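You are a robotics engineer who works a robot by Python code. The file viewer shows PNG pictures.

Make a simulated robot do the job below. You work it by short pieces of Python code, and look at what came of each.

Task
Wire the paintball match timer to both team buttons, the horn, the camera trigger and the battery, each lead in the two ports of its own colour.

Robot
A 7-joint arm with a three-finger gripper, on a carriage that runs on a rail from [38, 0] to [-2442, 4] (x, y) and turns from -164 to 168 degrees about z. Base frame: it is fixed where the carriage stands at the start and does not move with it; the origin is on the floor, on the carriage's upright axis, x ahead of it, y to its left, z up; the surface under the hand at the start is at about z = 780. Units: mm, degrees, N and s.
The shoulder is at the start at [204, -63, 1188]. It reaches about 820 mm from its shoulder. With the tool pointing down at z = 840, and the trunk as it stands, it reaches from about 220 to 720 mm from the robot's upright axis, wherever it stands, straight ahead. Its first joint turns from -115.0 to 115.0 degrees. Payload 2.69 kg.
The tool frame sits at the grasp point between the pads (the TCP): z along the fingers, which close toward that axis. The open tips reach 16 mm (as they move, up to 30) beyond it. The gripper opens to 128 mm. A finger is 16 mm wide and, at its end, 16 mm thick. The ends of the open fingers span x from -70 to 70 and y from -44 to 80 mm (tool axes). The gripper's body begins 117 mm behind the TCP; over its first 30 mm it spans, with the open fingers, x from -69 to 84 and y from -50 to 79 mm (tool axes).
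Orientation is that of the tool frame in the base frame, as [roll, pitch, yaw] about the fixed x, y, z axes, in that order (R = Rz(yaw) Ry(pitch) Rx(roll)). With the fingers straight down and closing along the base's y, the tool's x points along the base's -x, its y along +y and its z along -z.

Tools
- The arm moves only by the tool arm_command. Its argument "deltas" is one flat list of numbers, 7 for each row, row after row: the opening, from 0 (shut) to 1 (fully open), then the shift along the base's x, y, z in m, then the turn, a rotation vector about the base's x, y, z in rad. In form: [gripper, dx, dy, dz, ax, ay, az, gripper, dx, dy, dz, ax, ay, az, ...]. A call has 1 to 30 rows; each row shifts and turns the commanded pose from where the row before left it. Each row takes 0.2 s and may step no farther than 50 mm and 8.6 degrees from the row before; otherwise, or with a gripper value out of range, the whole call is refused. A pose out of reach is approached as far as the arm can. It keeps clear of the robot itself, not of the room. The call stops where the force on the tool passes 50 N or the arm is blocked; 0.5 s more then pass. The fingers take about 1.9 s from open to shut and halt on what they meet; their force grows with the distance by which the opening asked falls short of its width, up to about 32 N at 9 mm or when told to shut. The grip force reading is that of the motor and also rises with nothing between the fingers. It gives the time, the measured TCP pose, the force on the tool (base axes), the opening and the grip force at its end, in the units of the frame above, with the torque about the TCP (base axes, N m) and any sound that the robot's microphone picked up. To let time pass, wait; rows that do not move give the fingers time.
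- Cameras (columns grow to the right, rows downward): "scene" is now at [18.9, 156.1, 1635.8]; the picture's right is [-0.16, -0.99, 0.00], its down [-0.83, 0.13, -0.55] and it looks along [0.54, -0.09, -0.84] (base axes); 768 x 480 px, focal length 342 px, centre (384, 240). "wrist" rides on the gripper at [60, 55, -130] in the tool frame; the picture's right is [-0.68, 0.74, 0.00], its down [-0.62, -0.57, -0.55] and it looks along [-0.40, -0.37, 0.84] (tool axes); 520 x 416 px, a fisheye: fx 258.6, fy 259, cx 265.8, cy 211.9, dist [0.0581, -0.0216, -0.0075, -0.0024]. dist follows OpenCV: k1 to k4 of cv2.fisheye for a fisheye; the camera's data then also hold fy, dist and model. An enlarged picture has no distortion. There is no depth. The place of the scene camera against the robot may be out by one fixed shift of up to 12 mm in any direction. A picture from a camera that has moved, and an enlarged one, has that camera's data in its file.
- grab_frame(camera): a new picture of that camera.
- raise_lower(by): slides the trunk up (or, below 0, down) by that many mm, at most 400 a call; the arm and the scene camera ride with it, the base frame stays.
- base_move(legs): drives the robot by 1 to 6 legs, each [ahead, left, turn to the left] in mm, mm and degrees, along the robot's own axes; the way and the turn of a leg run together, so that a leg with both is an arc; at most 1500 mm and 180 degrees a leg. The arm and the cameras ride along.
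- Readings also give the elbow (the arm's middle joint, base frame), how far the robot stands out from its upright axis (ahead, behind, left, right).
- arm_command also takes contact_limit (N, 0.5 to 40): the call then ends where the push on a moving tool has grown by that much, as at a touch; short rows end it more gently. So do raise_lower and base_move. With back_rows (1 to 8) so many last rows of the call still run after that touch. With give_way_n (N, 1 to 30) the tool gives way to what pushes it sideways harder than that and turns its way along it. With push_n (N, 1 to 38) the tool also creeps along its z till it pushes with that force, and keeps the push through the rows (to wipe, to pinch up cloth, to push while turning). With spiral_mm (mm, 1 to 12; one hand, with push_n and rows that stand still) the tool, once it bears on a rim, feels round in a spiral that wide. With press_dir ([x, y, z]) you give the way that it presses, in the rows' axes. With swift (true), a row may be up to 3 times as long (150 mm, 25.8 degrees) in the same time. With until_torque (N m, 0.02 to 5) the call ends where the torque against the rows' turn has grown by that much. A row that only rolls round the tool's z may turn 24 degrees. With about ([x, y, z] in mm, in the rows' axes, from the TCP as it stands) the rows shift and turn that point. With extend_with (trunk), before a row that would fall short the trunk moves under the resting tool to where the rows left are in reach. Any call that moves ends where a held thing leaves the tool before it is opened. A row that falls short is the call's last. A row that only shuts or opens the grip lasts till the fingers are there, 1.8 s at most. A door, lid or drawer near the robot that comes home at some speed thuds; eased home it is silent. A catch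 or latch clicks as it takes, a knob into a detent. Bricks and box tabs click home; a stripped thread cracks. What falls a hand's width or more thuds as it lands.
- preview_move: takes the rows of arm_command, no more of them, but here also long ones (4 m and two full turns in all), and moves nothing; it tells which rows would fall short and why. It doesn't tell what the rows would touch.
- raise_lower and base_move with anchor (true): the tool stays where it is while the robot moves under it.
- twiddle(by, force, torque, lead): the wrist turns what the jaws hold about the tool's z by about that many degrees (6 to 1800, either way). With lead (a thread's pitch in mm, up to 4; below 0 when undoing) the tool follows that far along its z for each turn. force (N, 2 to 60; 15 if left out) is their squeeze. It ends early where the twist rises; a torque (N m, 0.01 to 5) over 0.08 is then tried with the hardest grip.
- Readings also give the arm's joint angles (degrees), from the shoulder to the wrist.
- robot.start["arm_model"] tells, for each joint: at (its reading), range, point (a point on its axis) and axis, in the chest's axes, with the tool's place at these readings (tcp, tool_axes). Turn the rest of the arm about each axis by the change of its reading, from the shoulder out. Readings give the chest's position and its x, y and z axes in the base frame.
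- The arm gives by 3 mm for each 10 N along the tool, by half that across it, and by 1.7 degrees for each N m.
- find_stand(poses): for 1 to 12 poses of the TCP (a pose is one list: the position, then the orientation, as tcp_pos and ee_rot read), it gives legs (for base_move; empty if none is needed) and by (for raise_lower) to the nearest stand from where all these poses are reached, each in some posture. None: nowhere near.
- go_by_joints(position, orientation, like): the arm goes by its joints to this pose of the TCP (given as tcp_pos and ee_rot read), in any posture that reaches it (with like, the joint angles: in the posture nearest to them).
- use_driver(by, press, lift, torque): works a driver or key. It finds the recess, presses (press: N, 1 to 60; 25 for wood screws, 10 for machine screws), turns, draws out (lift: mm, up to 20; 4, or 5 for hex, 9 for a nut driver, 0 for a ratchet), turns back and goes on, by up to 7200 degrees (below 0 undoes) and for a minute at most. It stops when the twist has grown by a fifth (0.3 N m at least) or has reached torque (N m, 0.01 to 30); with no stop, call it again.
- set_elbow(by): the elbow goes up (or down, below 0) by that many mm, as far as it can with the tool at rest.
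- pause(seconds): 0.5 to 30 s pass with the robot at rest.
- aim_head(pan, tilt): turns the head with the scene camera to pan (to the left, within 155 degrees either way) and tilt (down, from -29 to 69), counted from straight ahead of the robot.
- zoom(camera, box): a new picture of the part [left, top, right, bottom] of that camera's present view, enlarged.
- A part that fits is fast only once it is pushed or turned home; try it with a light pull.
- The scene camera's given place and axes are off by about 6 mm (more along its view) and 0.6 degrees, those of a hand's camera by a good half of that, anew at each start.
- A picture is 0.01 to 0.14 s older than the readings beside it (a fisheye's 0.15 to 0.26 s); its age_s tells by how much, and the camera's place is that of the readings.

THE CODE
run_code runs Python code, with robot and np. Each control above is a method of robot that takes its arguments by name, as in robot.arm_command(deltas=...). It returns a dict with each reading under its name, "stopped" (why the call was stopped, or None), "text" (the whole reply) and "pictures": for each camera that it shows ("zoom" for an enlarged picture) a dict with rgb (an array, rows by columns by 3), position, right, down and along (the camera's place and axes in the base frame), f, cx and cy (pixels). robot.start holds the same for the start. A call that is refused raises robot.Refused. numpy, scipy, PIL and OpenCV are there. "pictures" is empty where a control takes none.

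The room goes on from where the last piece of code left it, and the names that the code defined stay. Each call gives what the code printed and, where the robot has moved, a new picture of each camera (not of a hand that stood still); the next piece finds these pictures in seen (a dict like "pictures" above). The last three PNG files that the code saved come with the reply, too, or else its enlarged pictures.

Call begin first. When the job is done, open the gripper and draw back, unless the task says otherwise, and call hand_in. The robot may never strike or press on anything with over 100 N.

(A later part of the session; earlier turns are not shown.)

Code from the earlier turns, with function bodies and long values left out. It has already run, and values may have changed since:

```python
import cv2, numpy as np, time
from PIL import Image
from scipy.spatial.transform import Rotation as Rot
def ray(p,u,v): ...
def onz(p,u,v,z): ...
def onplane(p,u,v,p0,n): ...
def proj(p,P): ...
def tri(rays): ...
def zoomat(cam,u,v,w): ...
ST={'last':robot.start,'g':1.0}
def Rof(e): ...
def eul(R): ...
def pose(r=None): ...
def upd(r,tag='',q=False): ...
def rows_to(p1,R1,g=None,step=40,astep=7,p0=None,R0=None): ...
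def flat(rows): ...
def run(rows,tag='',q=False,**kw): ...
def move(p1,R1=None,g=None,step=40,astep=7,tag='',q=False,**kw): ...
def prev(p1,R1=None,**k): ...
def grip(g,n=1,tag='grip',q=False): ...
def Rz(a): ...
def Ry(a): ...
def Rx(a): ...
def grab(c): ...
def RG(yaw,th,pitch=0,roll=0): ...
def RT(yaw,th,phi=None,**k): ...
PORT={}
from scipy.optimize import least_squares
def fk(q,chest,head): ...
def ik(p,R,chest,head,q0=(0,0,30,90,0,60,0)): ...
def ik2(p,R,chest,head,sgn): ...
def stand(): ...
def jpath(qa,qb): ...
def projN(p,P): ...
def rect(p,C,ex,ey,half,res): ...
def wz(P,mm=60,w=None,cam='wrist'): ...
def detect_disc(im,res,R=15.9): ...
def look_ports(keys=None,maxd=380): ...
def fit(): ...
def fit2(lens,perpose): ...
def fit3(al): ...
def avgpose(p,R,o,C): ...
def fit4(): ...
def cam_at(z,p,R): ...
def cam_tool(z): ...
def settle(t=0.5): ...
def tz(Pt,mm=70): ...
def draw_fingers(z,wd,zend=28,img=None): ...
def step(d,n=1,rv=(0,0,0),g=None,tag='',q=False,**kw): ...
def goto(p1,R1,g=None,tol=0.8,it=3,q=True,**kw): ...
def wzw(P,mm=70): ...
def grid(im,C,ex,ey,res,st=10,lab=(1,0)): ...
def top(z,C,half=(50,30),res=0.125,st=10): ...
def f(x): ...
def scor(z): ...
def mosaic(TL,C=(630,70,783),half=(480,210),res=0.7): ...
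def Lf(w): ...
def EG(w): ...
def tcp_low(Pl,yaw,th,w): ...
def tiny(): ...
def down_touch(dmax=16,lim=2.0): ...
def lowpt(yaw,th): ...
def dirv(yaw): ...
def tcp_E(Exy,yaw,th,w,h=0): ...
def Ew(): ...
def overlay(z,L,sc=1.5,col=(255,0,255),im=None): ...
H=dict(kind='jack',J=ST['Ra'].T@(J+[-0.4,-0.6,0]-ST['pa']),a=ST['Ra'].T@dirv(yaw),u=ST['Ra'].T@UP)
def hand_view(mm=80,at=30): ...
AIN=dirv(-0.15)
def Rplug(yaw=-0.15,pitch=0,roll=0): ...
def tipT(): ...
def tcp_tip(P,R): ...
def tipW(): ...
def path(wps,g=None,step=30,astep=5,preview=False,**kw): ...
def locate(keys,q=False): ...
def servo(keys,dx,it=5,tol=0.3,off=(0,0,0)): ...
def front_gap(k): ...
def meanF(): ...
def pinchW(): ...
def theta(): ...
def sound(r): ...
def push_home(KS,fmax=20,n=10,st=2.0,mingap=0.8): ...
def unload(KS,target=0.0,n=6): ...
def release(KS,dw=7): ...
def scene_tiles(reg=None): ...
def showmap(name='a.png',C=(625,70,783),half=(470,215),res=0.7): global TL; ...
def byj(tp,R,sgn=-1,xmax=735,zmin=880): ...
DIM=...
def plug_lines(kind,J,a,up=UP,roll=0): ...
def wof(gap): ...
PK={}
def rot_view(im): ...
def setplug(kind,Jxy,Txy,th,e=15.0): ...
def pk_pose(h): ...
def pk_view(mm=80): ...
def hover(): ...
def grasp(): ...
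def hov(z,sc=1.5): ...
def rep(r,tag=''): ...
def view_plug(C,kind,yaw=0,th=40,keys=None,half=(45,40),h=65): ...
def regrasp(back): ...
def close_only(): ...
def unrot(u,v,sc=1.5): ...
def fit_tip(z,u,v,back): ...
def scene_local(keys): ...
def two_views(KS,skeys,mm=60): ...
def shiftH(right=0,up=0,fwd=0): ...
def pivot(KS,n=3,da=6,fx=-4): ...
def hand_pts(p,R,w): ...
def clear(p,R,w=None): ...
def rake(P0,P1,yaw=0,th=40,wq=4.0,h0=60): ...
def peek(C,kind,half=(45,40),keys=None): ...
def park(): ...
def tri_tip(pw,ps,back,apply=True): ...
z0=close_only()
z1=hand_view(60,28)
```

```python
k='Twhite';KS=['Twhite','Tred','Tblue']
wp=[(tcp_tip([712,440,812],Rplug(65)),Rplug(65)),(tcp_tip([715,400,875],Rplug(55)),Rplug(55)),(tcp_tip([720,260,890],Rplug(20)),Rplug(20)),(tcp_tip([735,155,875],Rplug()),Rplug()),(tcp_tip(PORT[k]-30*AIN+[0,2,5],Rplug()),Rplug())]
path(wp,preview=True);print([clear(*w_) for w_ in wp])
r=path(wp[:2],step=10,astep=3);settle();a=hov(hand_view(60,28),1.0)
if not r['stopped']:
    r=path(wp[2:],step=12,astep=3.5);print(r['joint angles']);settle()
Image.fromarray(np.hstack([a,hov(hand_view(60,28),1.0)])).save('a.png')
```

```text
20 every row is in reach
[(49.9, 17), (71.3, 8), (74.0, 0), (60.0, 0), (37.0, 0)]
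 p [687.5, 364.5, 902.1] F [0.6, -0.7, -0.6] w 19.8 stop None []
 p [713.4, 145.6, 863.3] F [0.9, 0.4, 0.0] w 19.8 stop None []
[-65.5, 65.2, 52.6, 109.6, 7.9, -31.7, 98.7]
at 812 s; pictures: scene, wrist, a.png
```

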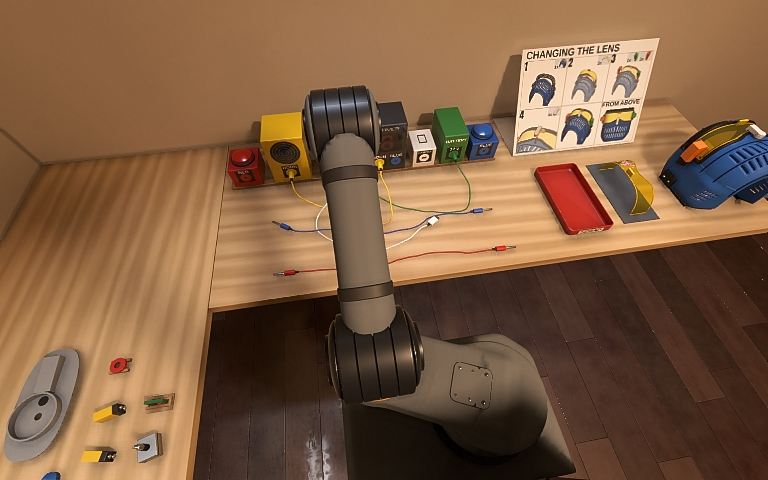

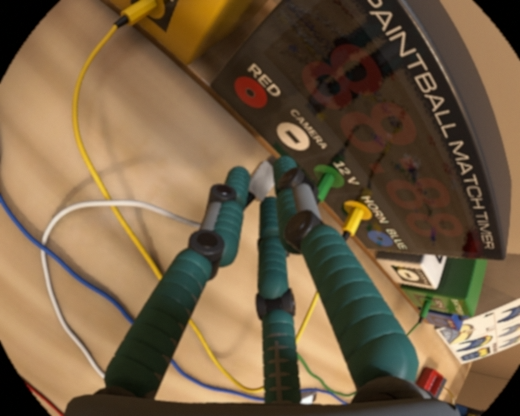

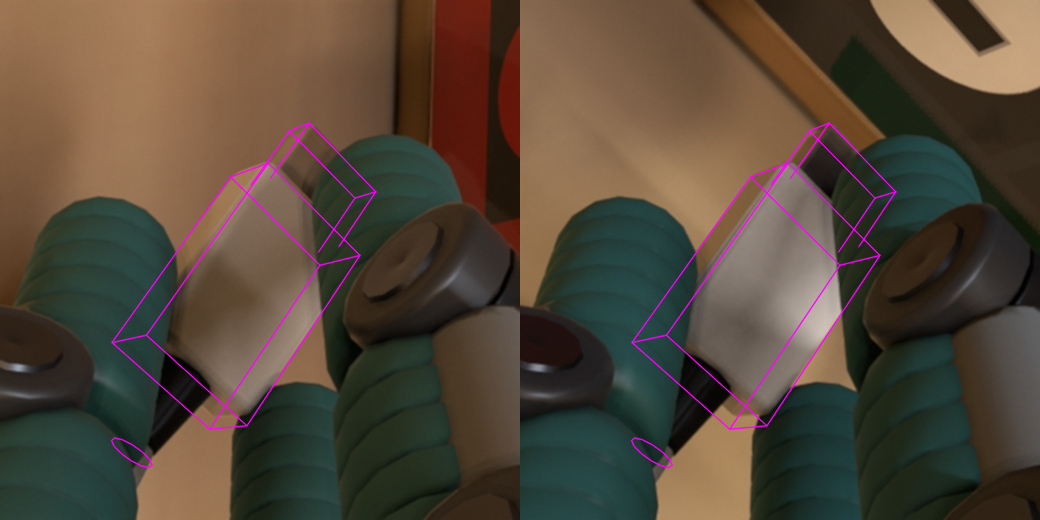

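```python
goto(tcp_tip(PORT[k]-18*AIN,Rplug()),Rplug(),it=1)
zs=wzw(PORT[k],50);slot=cv2.resize(rect(zs,PORT[k],[0,-1,0],[0,0,-1],13,0.05),(520,520))
servo(KS,-6,2,tol=0.6);servo(KS,-2,5,tol=0.35);a=hov(hand_view(50,40),1.0);print(front_gap(k),'roll',np.degrees((ST['Ra']@H['u'])[1]))
r=step(AIN*6,6,contact_limit=4,q=True);print(r['stopped'],sound(r))
locate(KS);print(meanF(),ST['last']['ft_torque'],front_gap(k))
Image.fromarray(np.hstack([slot,a,hov(hand_view(50,40),1.0)])).save('a.png')
```

```text
err [10.98  0.01 -0.29] [0.3, -0.5, 0.2]
  err [ 0.13 -0.76  1.01] [-0.2, -0.1, -0.4]
axis [57.3  -0.05  0.22]
  err [ 4.1  -0.73  1.04] [0.3, -0.1, -0.3]
  err [ 0.38  0.27 -0.18] [-0.1, -0.1, 0.5]
axis [57.3  -0.55 -0.22]
8.033506200584368 roll 0.028345725654608824
stopped in row 6: the force on the tool changed by as much as was asked; the commanded pose now lies on the row's line, as far along as the tool got []
loc [0.4  0.03 0.12] [('Twhite', 0.56, 15.33), ('Tred', 1.0, 15.12), ('Tblue', 0.99, 15.2)] tip-port [ 0.5  -0.06 -0.77]
[-0.16  1.98 -0.11] [0.04, 0.02, 0.12] 5.146063197331773
at 826 s; pictures: scene, wrist, a.png
```

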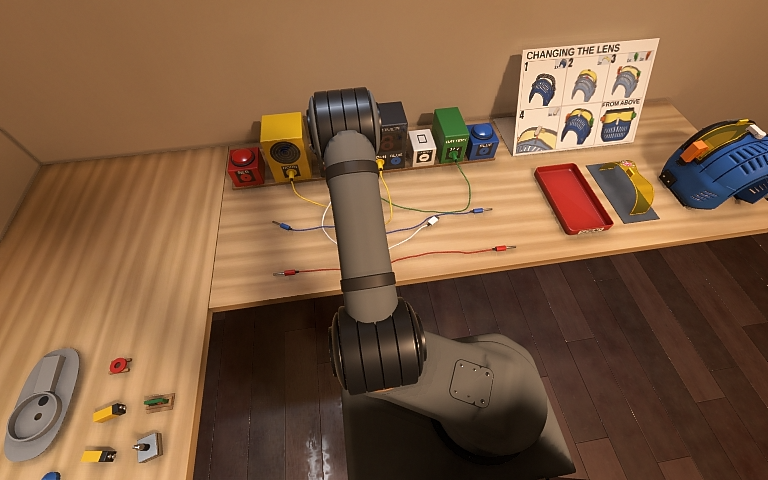

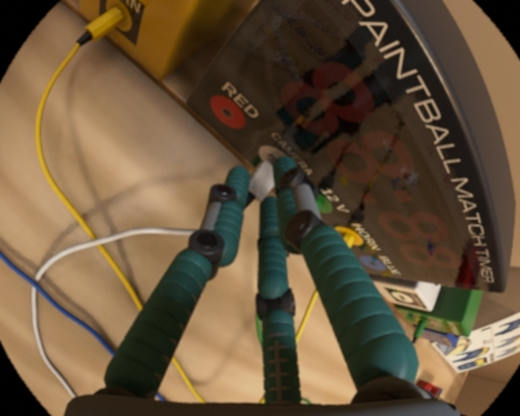

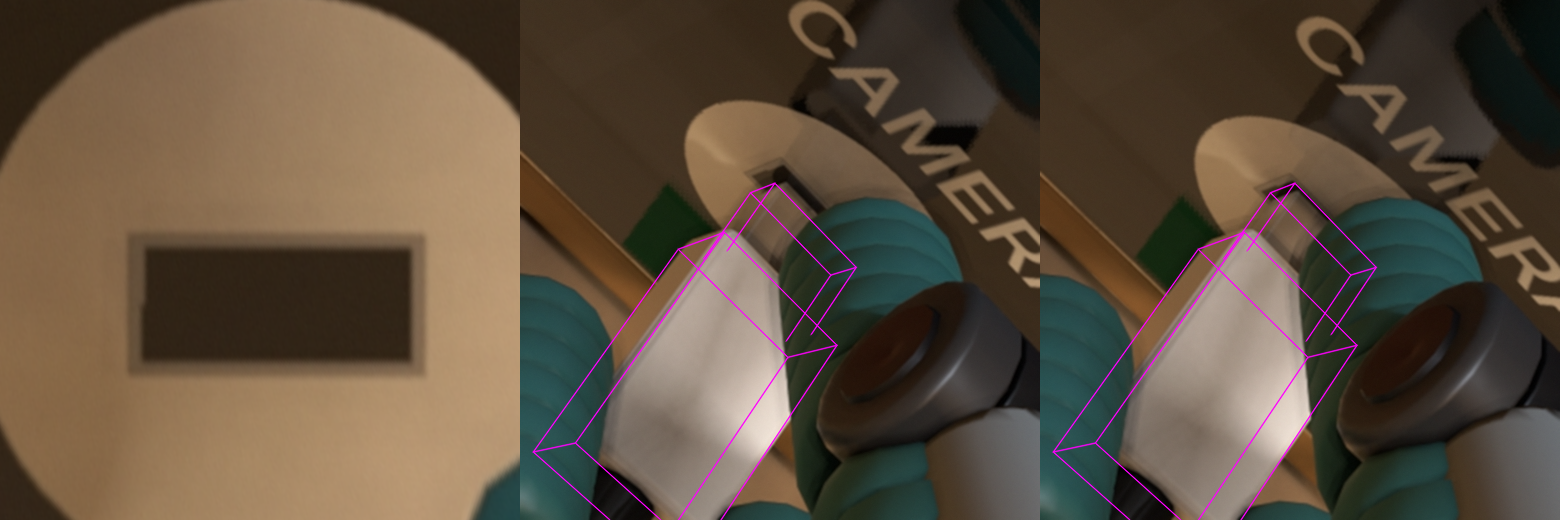

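```python
KS=['Twhite','Tred','Tblue']
step([0.5,0.5,0.3],1,q=True);locate(KS);print(meanF())
push_home(KS,12,n=8,st=1.4,mingap=0.6);locate(KS)
Image.fromarray(hov(hand_view(45,38))).save('a.png')
```

```text
loc [ 0.07 -0.55  0.38] [('Tred', 1.0, 15.06), ('Tblue', 1.0, 15.13)] tip-port [ 0.39 -0.23 -0.54]
[-1.78  1.32 -1.12]
pinch [-30.81  -0.03   2.29] F [-2.08  1.46 -1.81] T [0.09, 0.16, 0.03] gap 5.0 w 19.8 [] []
pinch [-30.36  -0.01   2.53] F [-5.76  1.36 -0.28] T [0.04, 0.15, 0.03] gap 4.5 w 19.8 [] []
pinch [-29.2    0.34   2.36] F [-7.    0.54 -0.1 ] T [0.07, 0.2, 0.02] gap 3.3 w 19.8 [] []
pinch [-28.82   0.35   2.49] F [-8.31  0.77  0.31] T [0.04, 0.2, 0.02] gap 2.9 w 19.8 [] []
pinch [-28.16   0.48   2.38] F [-9.82  0.21  0.7 ] T [0.0, 0.27, 0.0] gap 2.2 w 19.8 [] []
pinch [-27.66   0.29   2.62] F [-11.37   1.18   0.95] T [0.03, 0.27, 0.02] gap 1.7 w 19.8 [] []
pinch [-26.44   0.45   2.48] F [-12.93   0.35   1.05] T [0.04, 0.22, -0.01] gap 0.5 w 19.8 [] []
loc [ 0.44 -0.15  0.08] [('Tred', 1.0, 15.13), ('Tblue', 0.78, 15.06)] tip-port [ 4.89  0.28 -0.48]
at 844 s; pictures: scene, wrist, a.png
```

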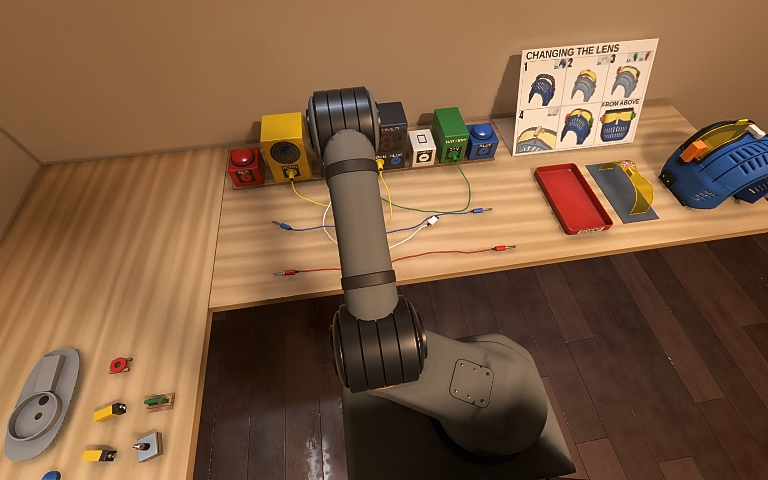

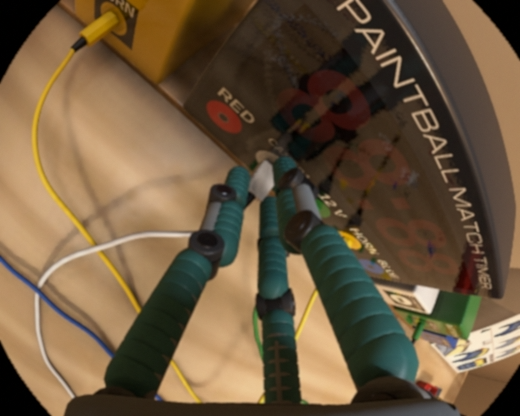

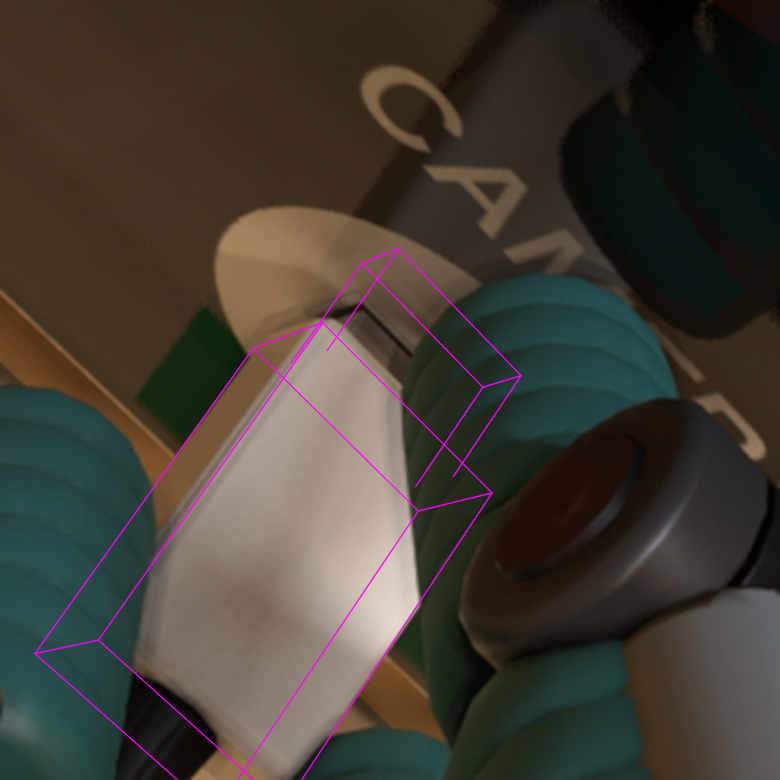

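```python
unload(KS,-6);pivot(KS,3,4.5,fx=-6)
push_home(KS,17,n=10,st=1.8,mingap=0.3)
z=wzw(PORT[k]-10*AIN,60)
Image.fromarray(rot_view(overlay(z,plug_lines('usb',PORT[k]-AIN*36,AIN)))).save('a.png')
```

```text
unl [-26.25   0.33   2.51] [-6.23  1.11 -0.17]
piv [-26.25   0.32   2.1 ] 49.0 [-6.82 -0.36 -2.47] [0.0, 0.25, -0.01] 2.3 19.8 []
piv [-25.68   0.4    2.38] 53.6 [-5.02 -0.26 -2.05] [0.0, 0.18, -0.03] 3.8 19.8 []
piv [-25.49   0.27   1.84] 58.0 [-4.98  0.57 -2.64] [0.02, 0.2, -0.04] 5.7 19.8 []
pinch [-25.68   0.31   2.24] F [-8.35  0.03 -1.51] T [0.01, 0.28, -0.02] gap 5.9 w 19.8 [] []
pinch [-23.96   0.48   2.08] F [-9.07 -0.73  0.19] T [-0.05, 0.22, -0.03] gap 4.3 w 19.8 ['heard: snap'] []
pinch [-23.8    0.51   2.01] F [-11.47  -1.3   -0.03] T [-0.05, 0.29, -0.08] gap 4.1 w 19.8 [] []
pinch [-23.82   0.41   2.42] F [-14.68   0.05   1.34] T [0.02, 0.31, 0.02] gap 4.0 w 19.8 [] []
pinch [-23.37   0.26   2.03] F [-19.09  -0.94   3.48] T [-0.03, 0.32, -0.05] gap 3.5 w 19.8 [] []
at 863 s; pictures: scene, wrist, a.png
```

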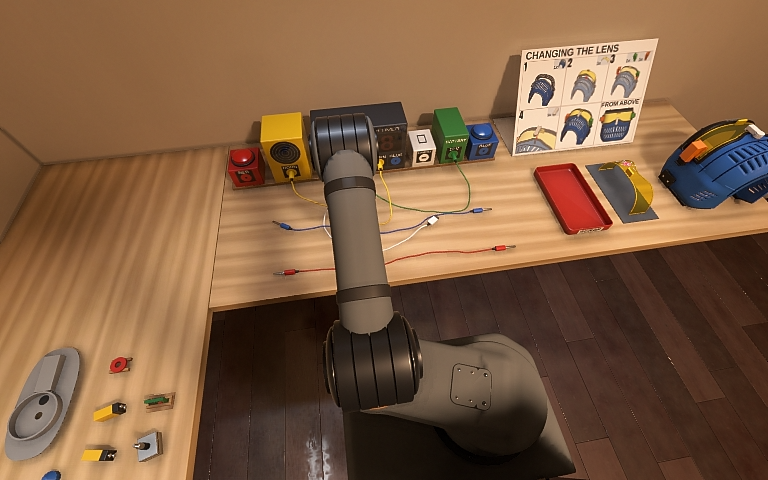

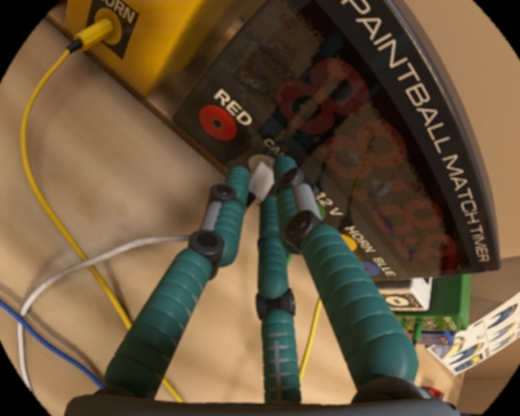

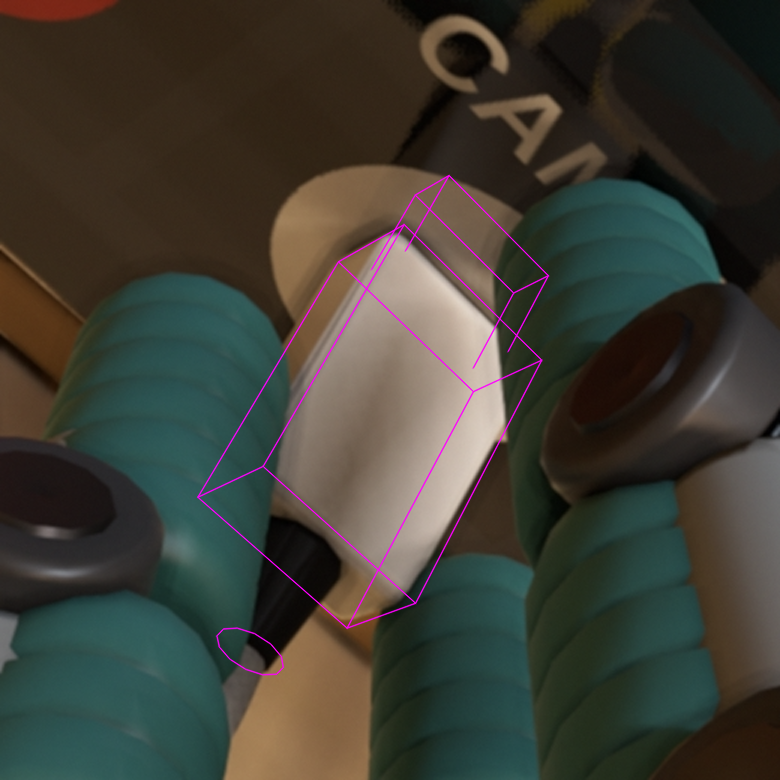

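```python
push_home(KS,22,n=2,st=1.5,mingap=0.3)
unload(KS,2.0);unload(KS,0);release(KS,dw=7)
park();showmap()
```

```text
pinch [-23.37   0.24   2.3 ] F [-20.35  -0.28   2.16] T [-0.02, 0.44, 0.0] gap 3.4 w 19.8 [] []
pinch [-23.4   -0.2    2.77] F [-21.61   0.04   1.39] T [-0.02, 0.46, 0.03] gap 3.3 w 19.8 [] []
  unl [-23.12   0.12   2.68] [-12.33   0.    -0.76]
  unl [-23.43   0.18   3.41] [-1.33 -1.05 -2.56]
  unl [-23.51  -0.13   3.37] [ 1.16 -1.36 -1.07]
open [-0.41  0.37 -0.12] 2.9
byj [ 51.   0.  36. 109. -84. -39. 154.] 0.0 min [ 620.   -406.05  964.99] max [ 636.91 -399.14  971.  ]
[48.1, 3.8, 35.8, 109.1, -84.7, -39.4, 154.1] [620.3, -398.7, 969.3]
at 885 s; pictures: scene, wrist, a.png
```

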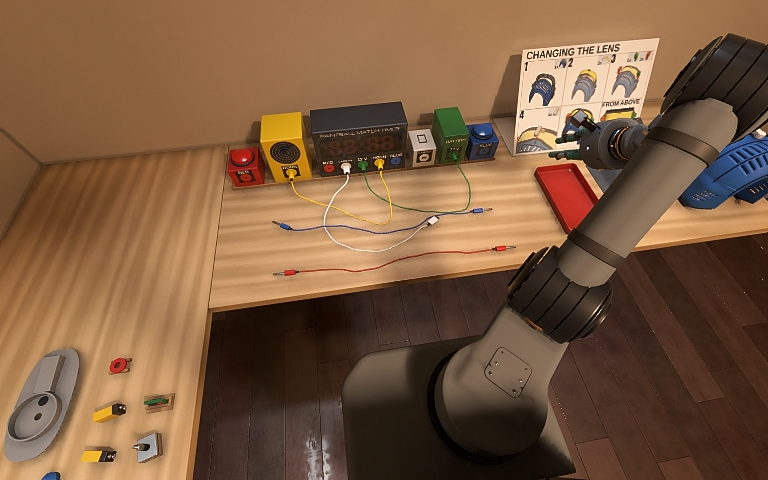

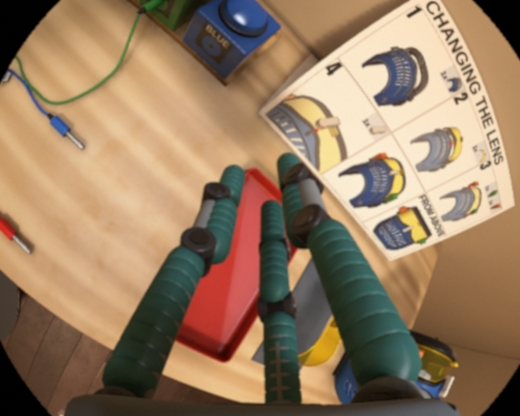

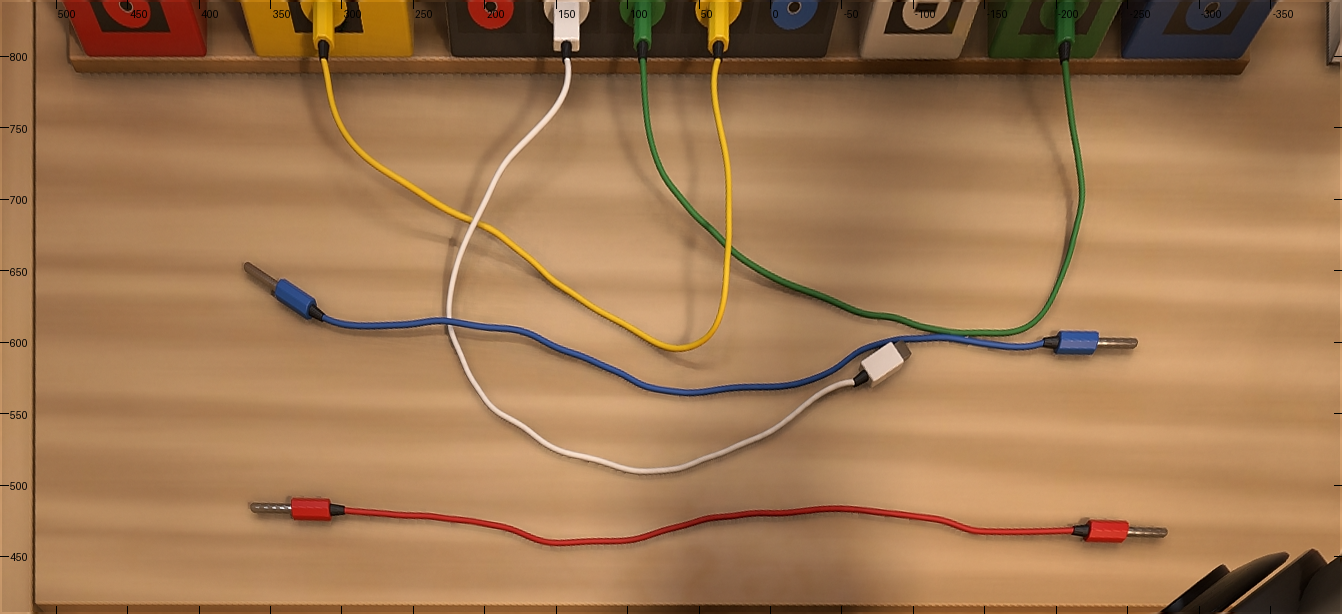

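```python
move([580,-60,930],RT(25,38),g=4/128,q=True)
rake([570.5,-38.3],[528,-58],yaw=32,th=38,h0=60)
grip(0.25,1,q=True)
goto(tcp_E([545,-35],-30,44,32,60),RT(-30,44),it=0);peek([545,-95],'usb',half=(45,45))
```

```text
clear (195.8, 0)
touch True [570.49 -37.62 779.49]
end [528.34 -58.69 780.87] [0.04 0.42 0.49]
cam [ 520.42   45.88 1007.75] [63.2, -109.2, 42.2, 129.4, 97.3, -49.4, 91.3]
at 903 s; pictures: scene, wrist, a.png
```

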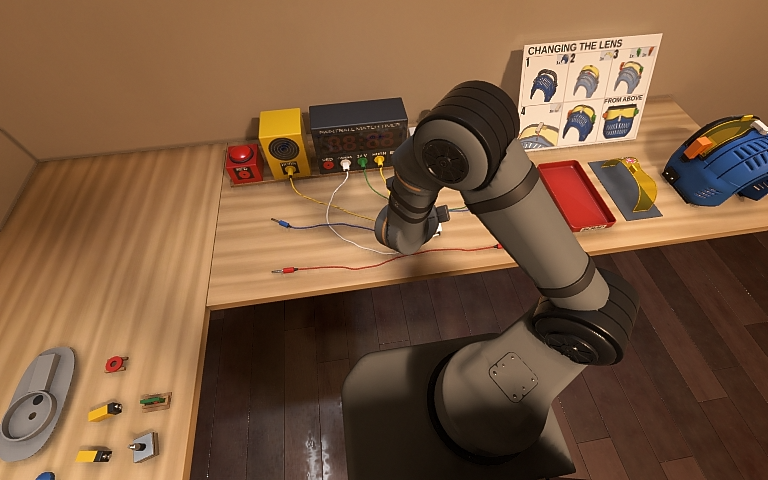

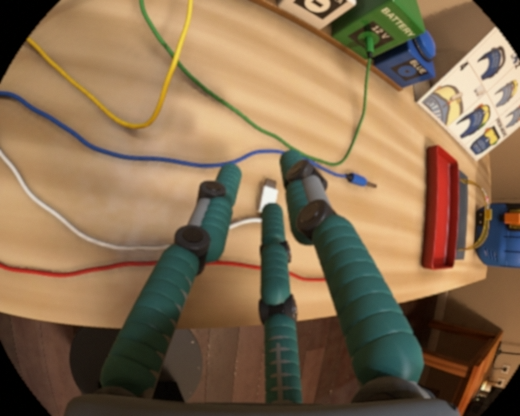

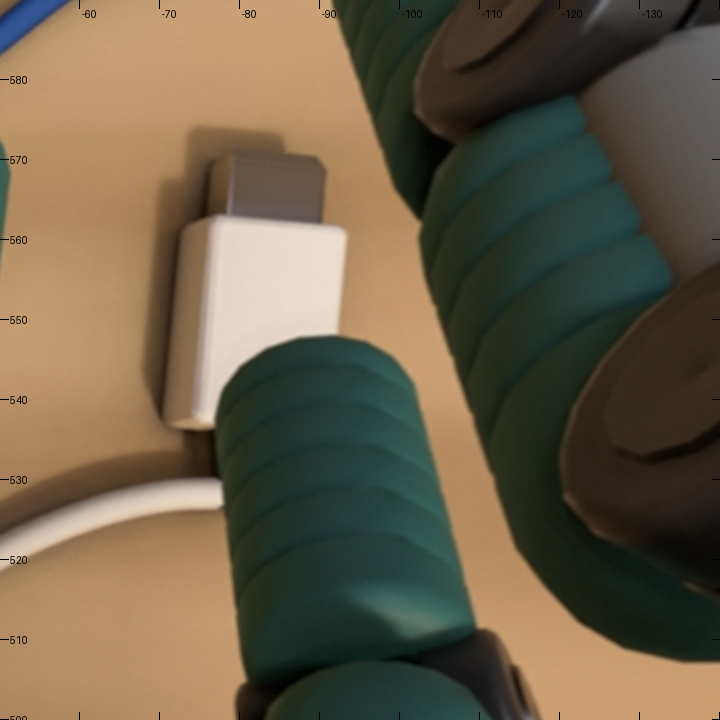

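```python
print(ST['last']['chest position'])
for bx in (-60,-110):
    for nm,p,R in (('pick',tcp_E([541,-80],-5,45,28),RT(-5,45)),('ins',PORT['Dwhite']+[-42,0,27],RT(0,45)),('ins58',PORT['Dwhite']+[-42,0,22],RT(0,58))):
        print(bx,nm,ik2(p,R,[bx,0,ST['last']['chest position'][2]],0,-1)[0].round(0))
r=upd(robot.base_move(legs=[[-130,0,0]],anchor=True));print(r['joint angles'],r['robot x, y, heading'])
```

```text
[35.2, -1.1, 1112.5]
-60 pick [  11.    0.   57.  147.   18.  -79. -250.]
-60 ins [  10.    0.   56.   96.  -18.  -21. -250.]
-60 ins58 [  10.    0.   62.  104.    1.  -52. -253.]
-110 pick [   9.    0.   56.  140.   16.  -71. -252.]
-110 ins [   9.    0.   63.   77.  -49.   -9. -223.]
-110 ins58 [   9.    0.   66.   88.   -5.  -38. -253.]
 p [536.9, -28.6, 874.3] F [0.1, -0.2, -0.7] w 32.3 stop None []
[50.4, -82.4, 47.6, 110.6, 97.6, -43.8, 69.6] [-92.5, 4.1, -0.3]
at 906 s; pictures: scene, wrist
```

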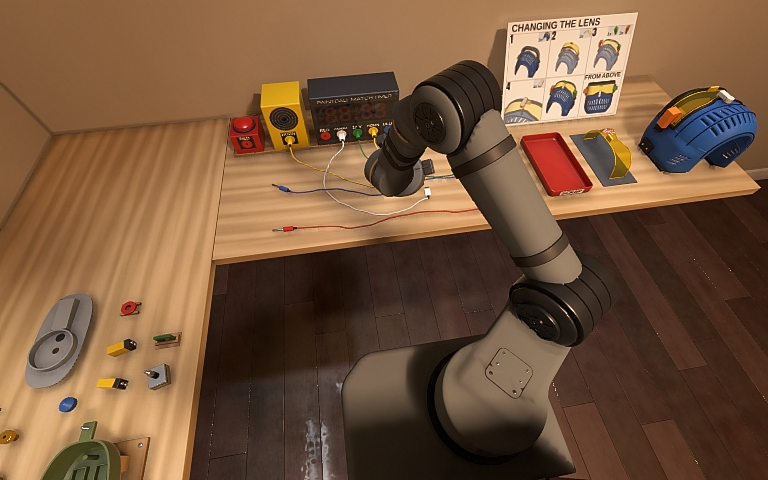

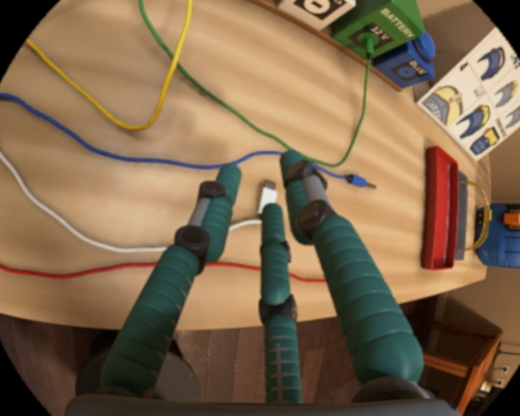

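```python
move([540,-120,930],RT(-5,45),q=True)
byj([540,-120,930],RT(-5,45),zmin=860)
goto(tcp_E([545,-125],-5,45,32,55),RT(-5,45),it=0);peek([548,-80],'usb',half=(35,35))
```

```text
byj [ 15.   0.  27. 144.  -1. -42. 104.] 0.0 min [ 539.68 -173.23  930.  ] max [ 566.18 -120.    931.61]
[19.0, -6.3, 27.1, 144.0, 1.8, -42.2, 102.8] [539.4, -119.4, 929.3]
cam [ 485.69  -60.34 1002.1 ] [18.2, -3.8, 44.1, 144.0, 8.5, -62.0, 105.0]
at 912 s; pictures: scene, wrist, a.png
```

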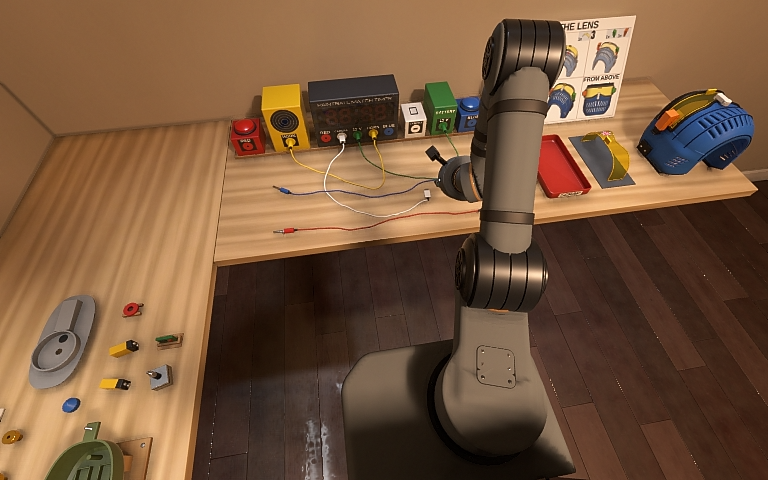

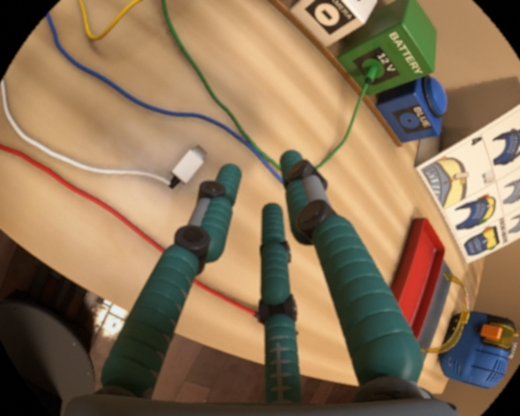

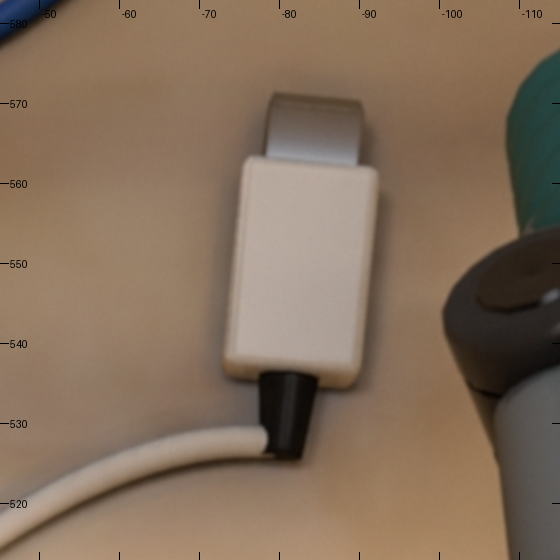

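```python
setplug('usb',[525.7,-80.7],[570.4,-84.6],45,14.6)
hover();a=pk_view(65)
z0=grasp()
step([0,0,5],4,q=True);settle(1.5);print(ST['last']['gripper_width'])
z1=hand_view(60,28);Image.fromarray(np.hstack([a,hov(z1)])).save('a.png')
```

```text
len 44.869811677786146 yaw -4.986333771235492 J [525.64 -80.69 784.2 ]
at [526.43 -80.2  832.2 ] err [ 0.2   0.55 -0.4 ] [-0.15 -0.27  0.3 ]
[15.6, -9.9, 51.0, 145.5, 19.6, -72.0, 109.9]
touch True [538.36 -82.76 785.21]
pre [-0.31 -0.19  2.21] 23.2
closed w 20.1 F [-0.07  0.18  1.68] E along/left/z 13.449758356105537 -0.18488422552424416 6.6456687059877595
20.1
at 936 s; pictures: scene, wrist, a.png
```

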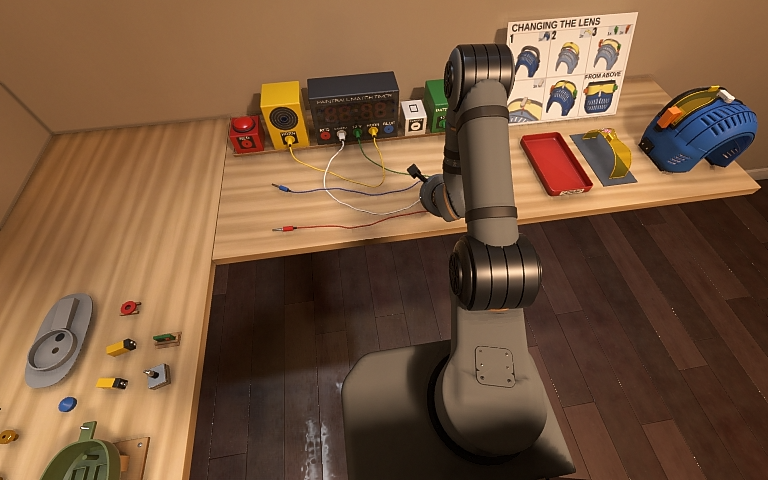

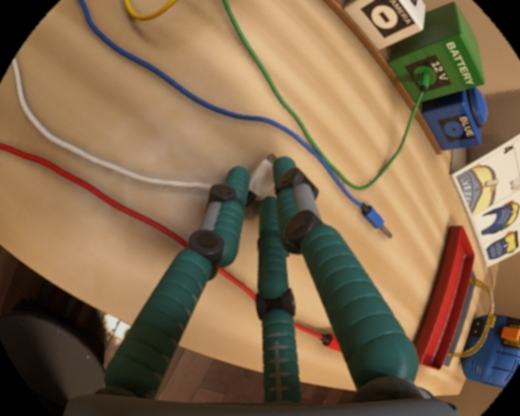

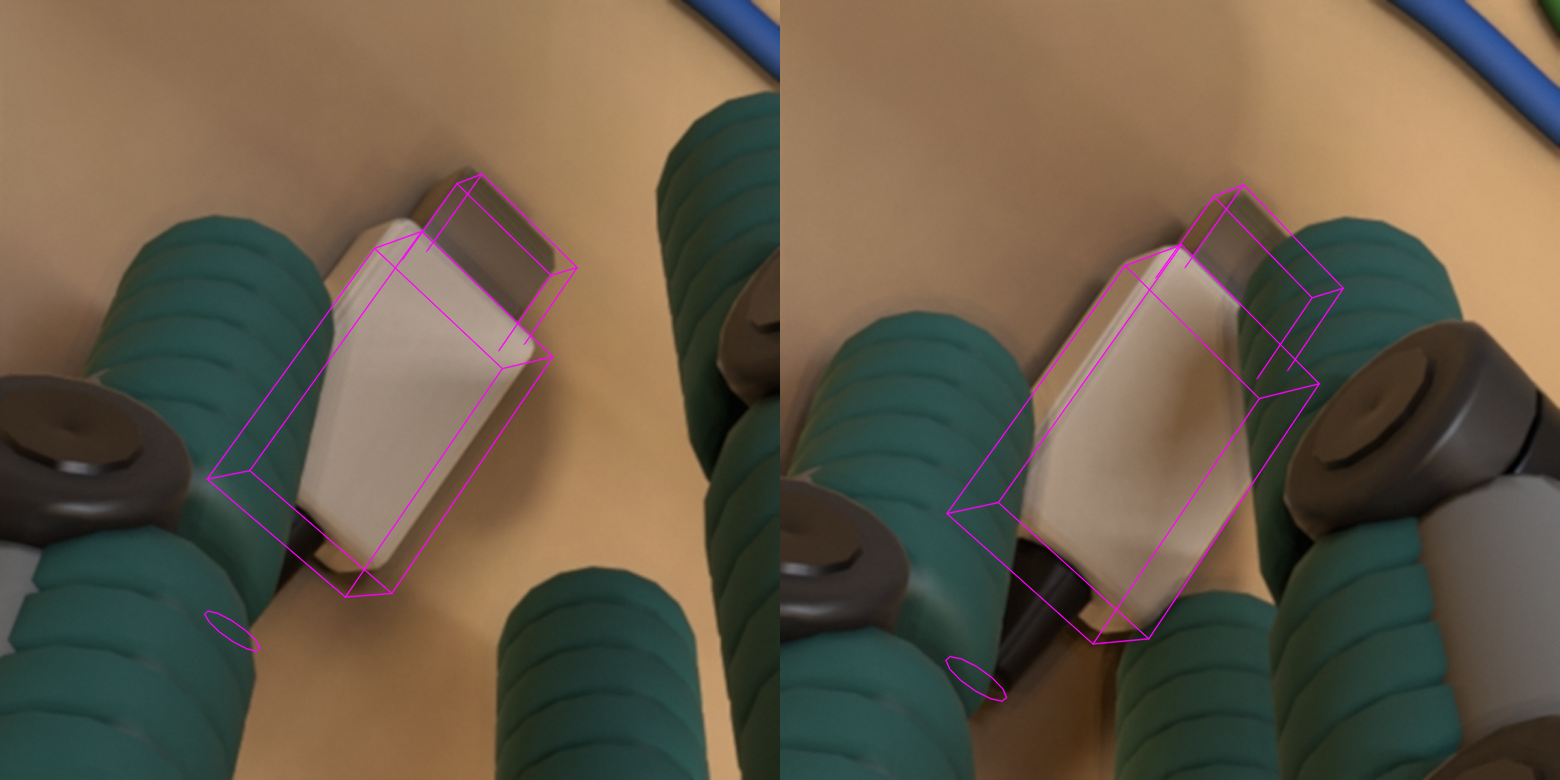

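```python
shiftH(0,0,-0.6)
k='Dwhite';KS=['Dwhite','Tblue','Dgreen']
wp=[(tcp_tip([580,-88,830],Rplug(-5)),Rplug(-5)),(tcp_tip([690,-93,855],Rplug()),Rplug())]
r=path(wp,step=10,astep=3);print(r['joint angles'])
if not r['stopped']:
    r=upd(robot.base_move(legs=[[120,0,0]],anchor=True));print(r['joint angles'],r['robot x, y, heading'])
    goto(tcp_tip(PORT[k]-22*AIN,Rplug()),Rplug(),it=2,step=12);print(ST['last']['joint angles'])
    locate(KS)
Image.fromarray(hov(hand_view(80,40))).save('a.png')
```

```text
p [645.1, -94.2, 882.7] F [-0.3, 0.0, -0.1] w 20.1 stop None []
[17.9, -10.4, 46.0, 116.2, -2.7, -31.2, 102.4]
 p [643.8, -94.4, 882.6] F [0.4, 0.6, 0.0] w 20.1 stop None []
[20.1, -10.1, 39.8, 147.1, 7.8, -60.1, 104.5] [26.6, 0.9, 0.2]
[18.8, -10.1, 48.1, 127.6, 2.5, -47.4, 103.9]
loc [-0.46  0.12 -0.62] [('Dwhite', 1.0, 14.97), ('Tblue', 1.0, 14.96), ('Dgreen', 0.87, 15.01)] tip-port [-23.01   0.45  -0.21]
at 951 s; pictures: scene, wrist, a.png
```

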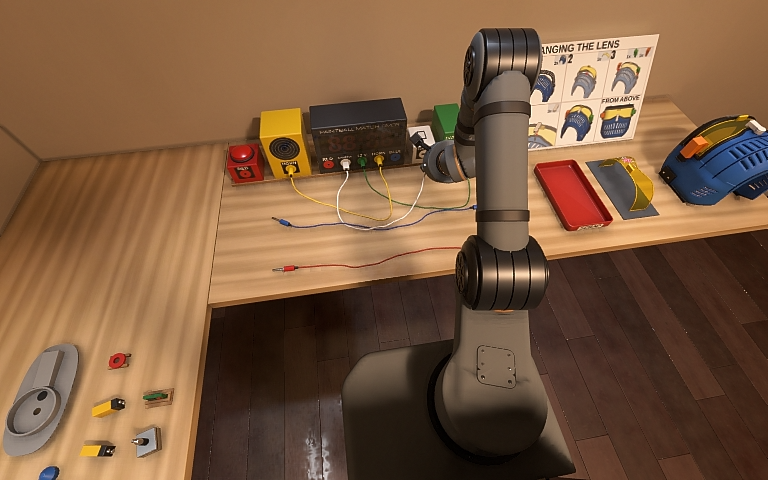

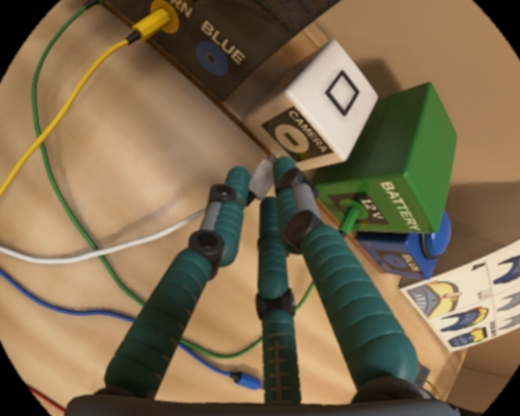

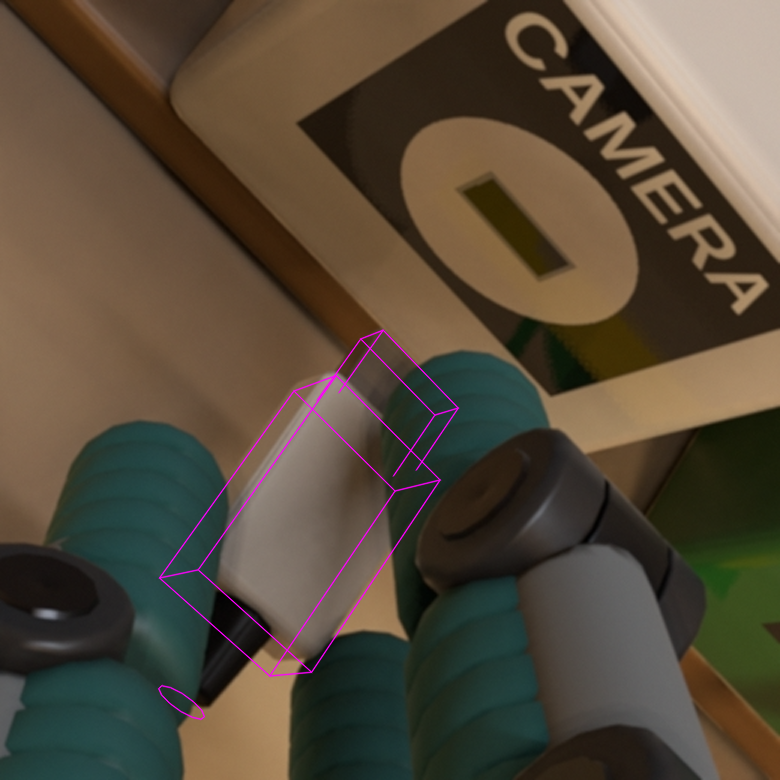

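```python
KS=['Dwhite','Tblue']
servo(KS,-8,2,tol=0.6);servo(KS,-2,6,tol=0.35,off=(0,0,-0.2));print(front_gap(k))
r=step(AIN*4.5,5,contact_limit=4,q=True);print(r['stopped'],sound(r))
locate(KS);print(meanF(),ST['last']['ft_torque'],front_gap(k))
a=hov(hand_view(45,40))
push_home(KS,7,n=3,st=1.4,mingap=0.6);locate(KS)
Image.fromarray(np.hstack([a,hov(hand_view(45,40))])).save('a.png')
```

```text
err [15.06 -0.43  0.14] [0.0, -0.5, -0.8]
  err [-1.48  0.12  0.12] [-0.3, -0.1, 0.4]
axis [57.3   0.02  0.17]
  err [ 4.66  0.15 -0.18] [-0.6, -0.1, -0.4]
  err [ 0.43 -0.19 -0.03] [-0.3, -0.7, -0.4]
axis [57.3   0.07  0.13]
8.93262483492552
None []
loc [-0.12  0.59 -0.52] [('Dwhite', 0.56, 15.01), ('Tblue', 0.99, 15.08)] tip-port [ 0.02  0.53 -0.08]
[-2.71  0.33 -0.11] [0.02, 0.06, -0.01] 6.366572785409681
pinch [-31.6    0.13   2.89] F [-4.54  0.92  0.63] T [0.03, 0.08, 0.03] gap 5.6 w 20.1 [] []
pinch [-31.46   0.12   2.89] F [-5.63  0.7   0.65] T [0.02, 0.11, 0.04] gap 5.5 w 20.1 [] []
pinch [-30.39   0.04   2.62] F [-6.47 -0.53  0.83] T [-0.02, 0.15, -0.08] gap 4.4 w 20.1 [] []
loc [ 0.93  0.44 -0.39] [('Dwhite', 0.56, 15.43), ('Tblue', 0.99, 15.15)] tip-port [ 2.38  0.21 -0.94]
at 966 s; pictures: scene, wrist, a.png
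```

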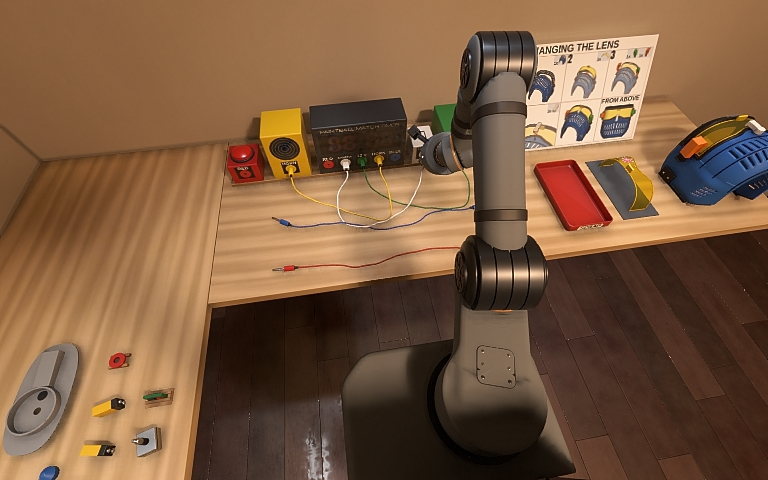

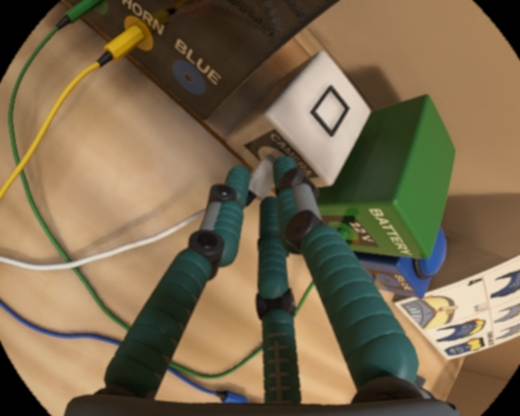

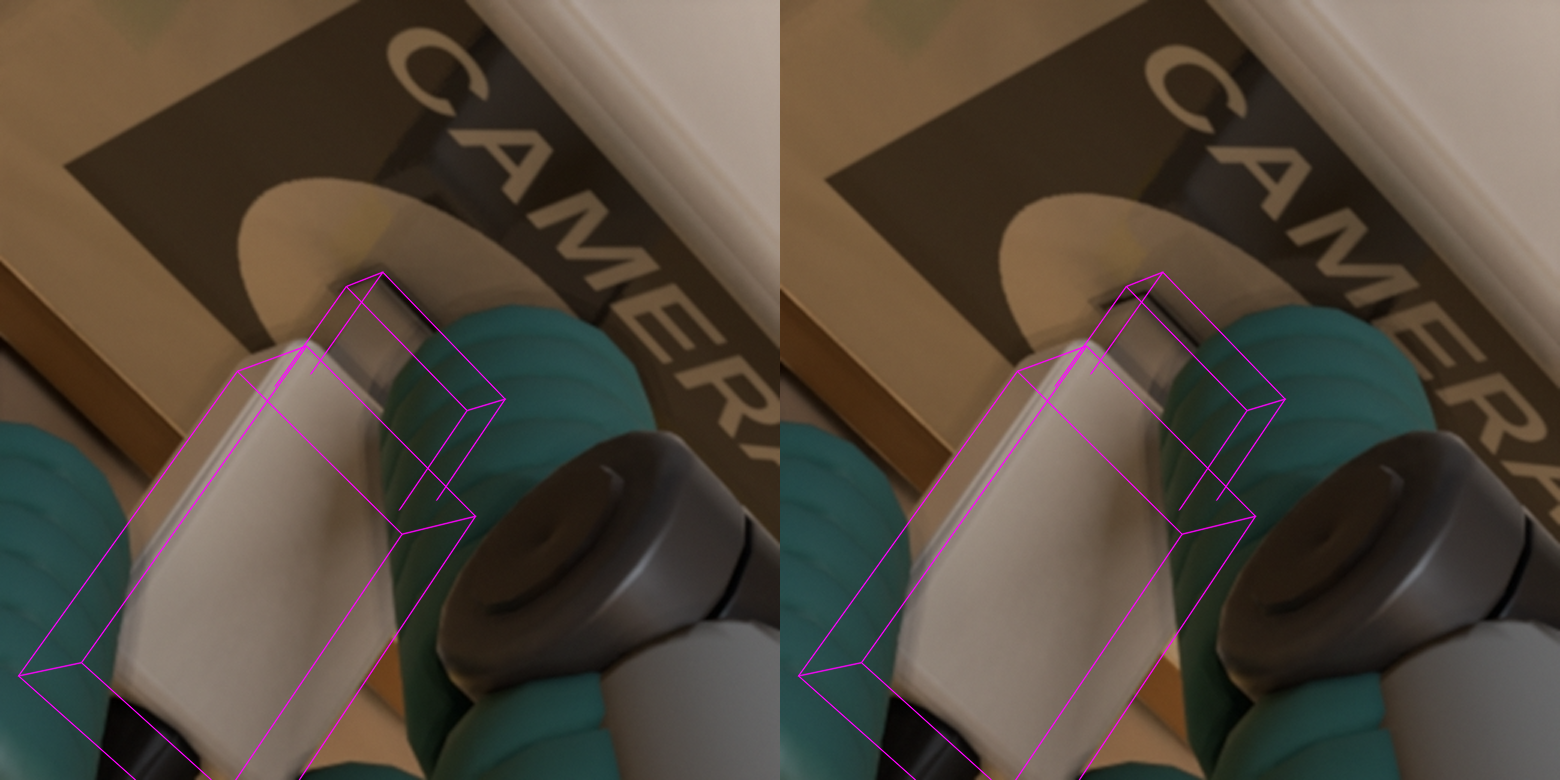

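```python
def locate(keys,q=False):
    p,R=settle();obs=[]
    for k in keys:
        z=wzw(PORT[k],62)
        if z is None: continue
        im=rect(z,PORT[k],[0,-1,0],[0,0,-1],22,0.15);c,rad,ql=detect_disc(im,0.15,15.0)
        if ql>0.6 and np.linalg.norm(c)<3.5 and abs(rad-15.07)<0.25:
            d=PORT[k]+[0,-c[0],-c[1]]-z['position'];obs.append((k,z['position'],d/np.linalg.norm(d),round(ql,2),round(rad,2)))
    if not obs: print('no port seen');return p,R
    def f(x):
        w=np.radians(x[3:]);return np.r_[np.concatenate([np.cross(PORT[k]-(o+x[:3]+np.cross(w,o-p)),d+np.cross(w,d))/(0.06 if ql>0.8 else 0.25) for k,o,d,ql,_ in obs]),x[:3]/0.45,x[3:]/0.05]
    s=least_squares(f,np.zeros(6));ST['pa']=p+s.x[:3];ST['Ra']=Rot.from_rotvec(np.radians(s.x[3:])).as_matrix()@R
    if not q: print('loc',s.x[:3],[(o[0],o[3],float(o[4])) for o in obs],'tip-port',tipW()-PORT[keys[0]])
    return ST['pa'],ST['Ra']
KS=['Dwhite','Tblue','Tyellow']
push_home(KS,14,n=8,st=1.4,mingap=0.8);locate(KS)
if tipW()[0]-PORT[k][0]>4:
    unload(KS,-6);pivot(KS,3,4.0,fx=-6)
    push_home(KS,18,n=10,st=1.8,mingap=0.3)
z=wzw(PORT[k]-10*AIN,60)
Image.fromarray(rot_view(overlay(z,plug_lines('usb',PORT[k]-AIN*36,AIN)))).save('a.png')
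```

```text
pinch [-30.37  -0.09   3.49] F [-8.11  0.14 -0.14] T [0.01, 0.23, 0.0] gap 4.2 w 20.1 [] []
pinch [-30.06  -0.04   3.2 ] F [-8.31  0.48  0.3 ] T [0.01, 0.2, 0.01] gap 3.9 w 20.1 [] []
pinch [-29.32  -0.12   3.23] F [-10.41   0.57   1.75] T [0.03, 0.21, 0.02] gap 3.2 w 20.1 [] []
pinch [-28.48   0.17   2.78] F [-12.22   0.11   1.94] T [0.0, 0.27, -0.02] gap 2.3 w 20.1 [] []
pinch [-26.58   0.15   2.85] F [-12.08  -0.59   0.23] T [-0.02, 0.25, -0.01] gap 0.4 w 20.1 [] []
loc [-0.4   0.7   0.36] [('Tblue', 1.0, 14.96), ('Tyellow', 0.87, 15.01)] tip-port [ 5.79  0.09 -0.19]
  unl [-26.47   0.09   2.78] [-9.42  0.6   0.95]
  unl [-26.49   0.18   2.87] [-5.37 -1.33 -1.23]
piv [-26.33   0.1    2.86] 48.3 [-5.6  -0.41 -2.03] [-0.03, 0.23, -0.01] 1.9 20.1 []
piv [-26.11   0.26   2.75] 52.6 [-3.85 -0.93 -2.26] [-0.03, 0.17, -0.03] 3.6 20.1 []
piv [-26.18   0.23   2.48] 56.3 [-5.72 -0.23 -1.45] [0.0, 0.22, -0.03] 5.5 20.1 ['heard: snap']
pinch [-25.86   0.18   2.43] F [-8.98  0.16 -0.44] T [-0.01, 0.25, 0.03] gap 5.1 w 20.1 [] []
pinch [-24.8    0.17   2.51] F [-11.54  -0.17   2.14] T [0.0, 0.17, 0.04] gap 4.2 w 19.8 [] []
pinch [-24.67   0.23   2.3 ] F [-12.3   -0.17   0.74] T [-0.04, 0.3, 0.02] gap 3.9 w 19.8 [] []
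pinch [-24.39   0.2    2.42] F [-16.17   0.23   1.3 ] T [-0.01, 0.38, 0.05] gap 3.6 w 19.8 [] []
pinch [-24.44   0.01   3.08] F [-19.53   1.07   0.91] T [0.02, 0.46, 0.06] gap 3.5 w 19.8 [] []
at 998 s; pictures: scene, wrist, a.png
```

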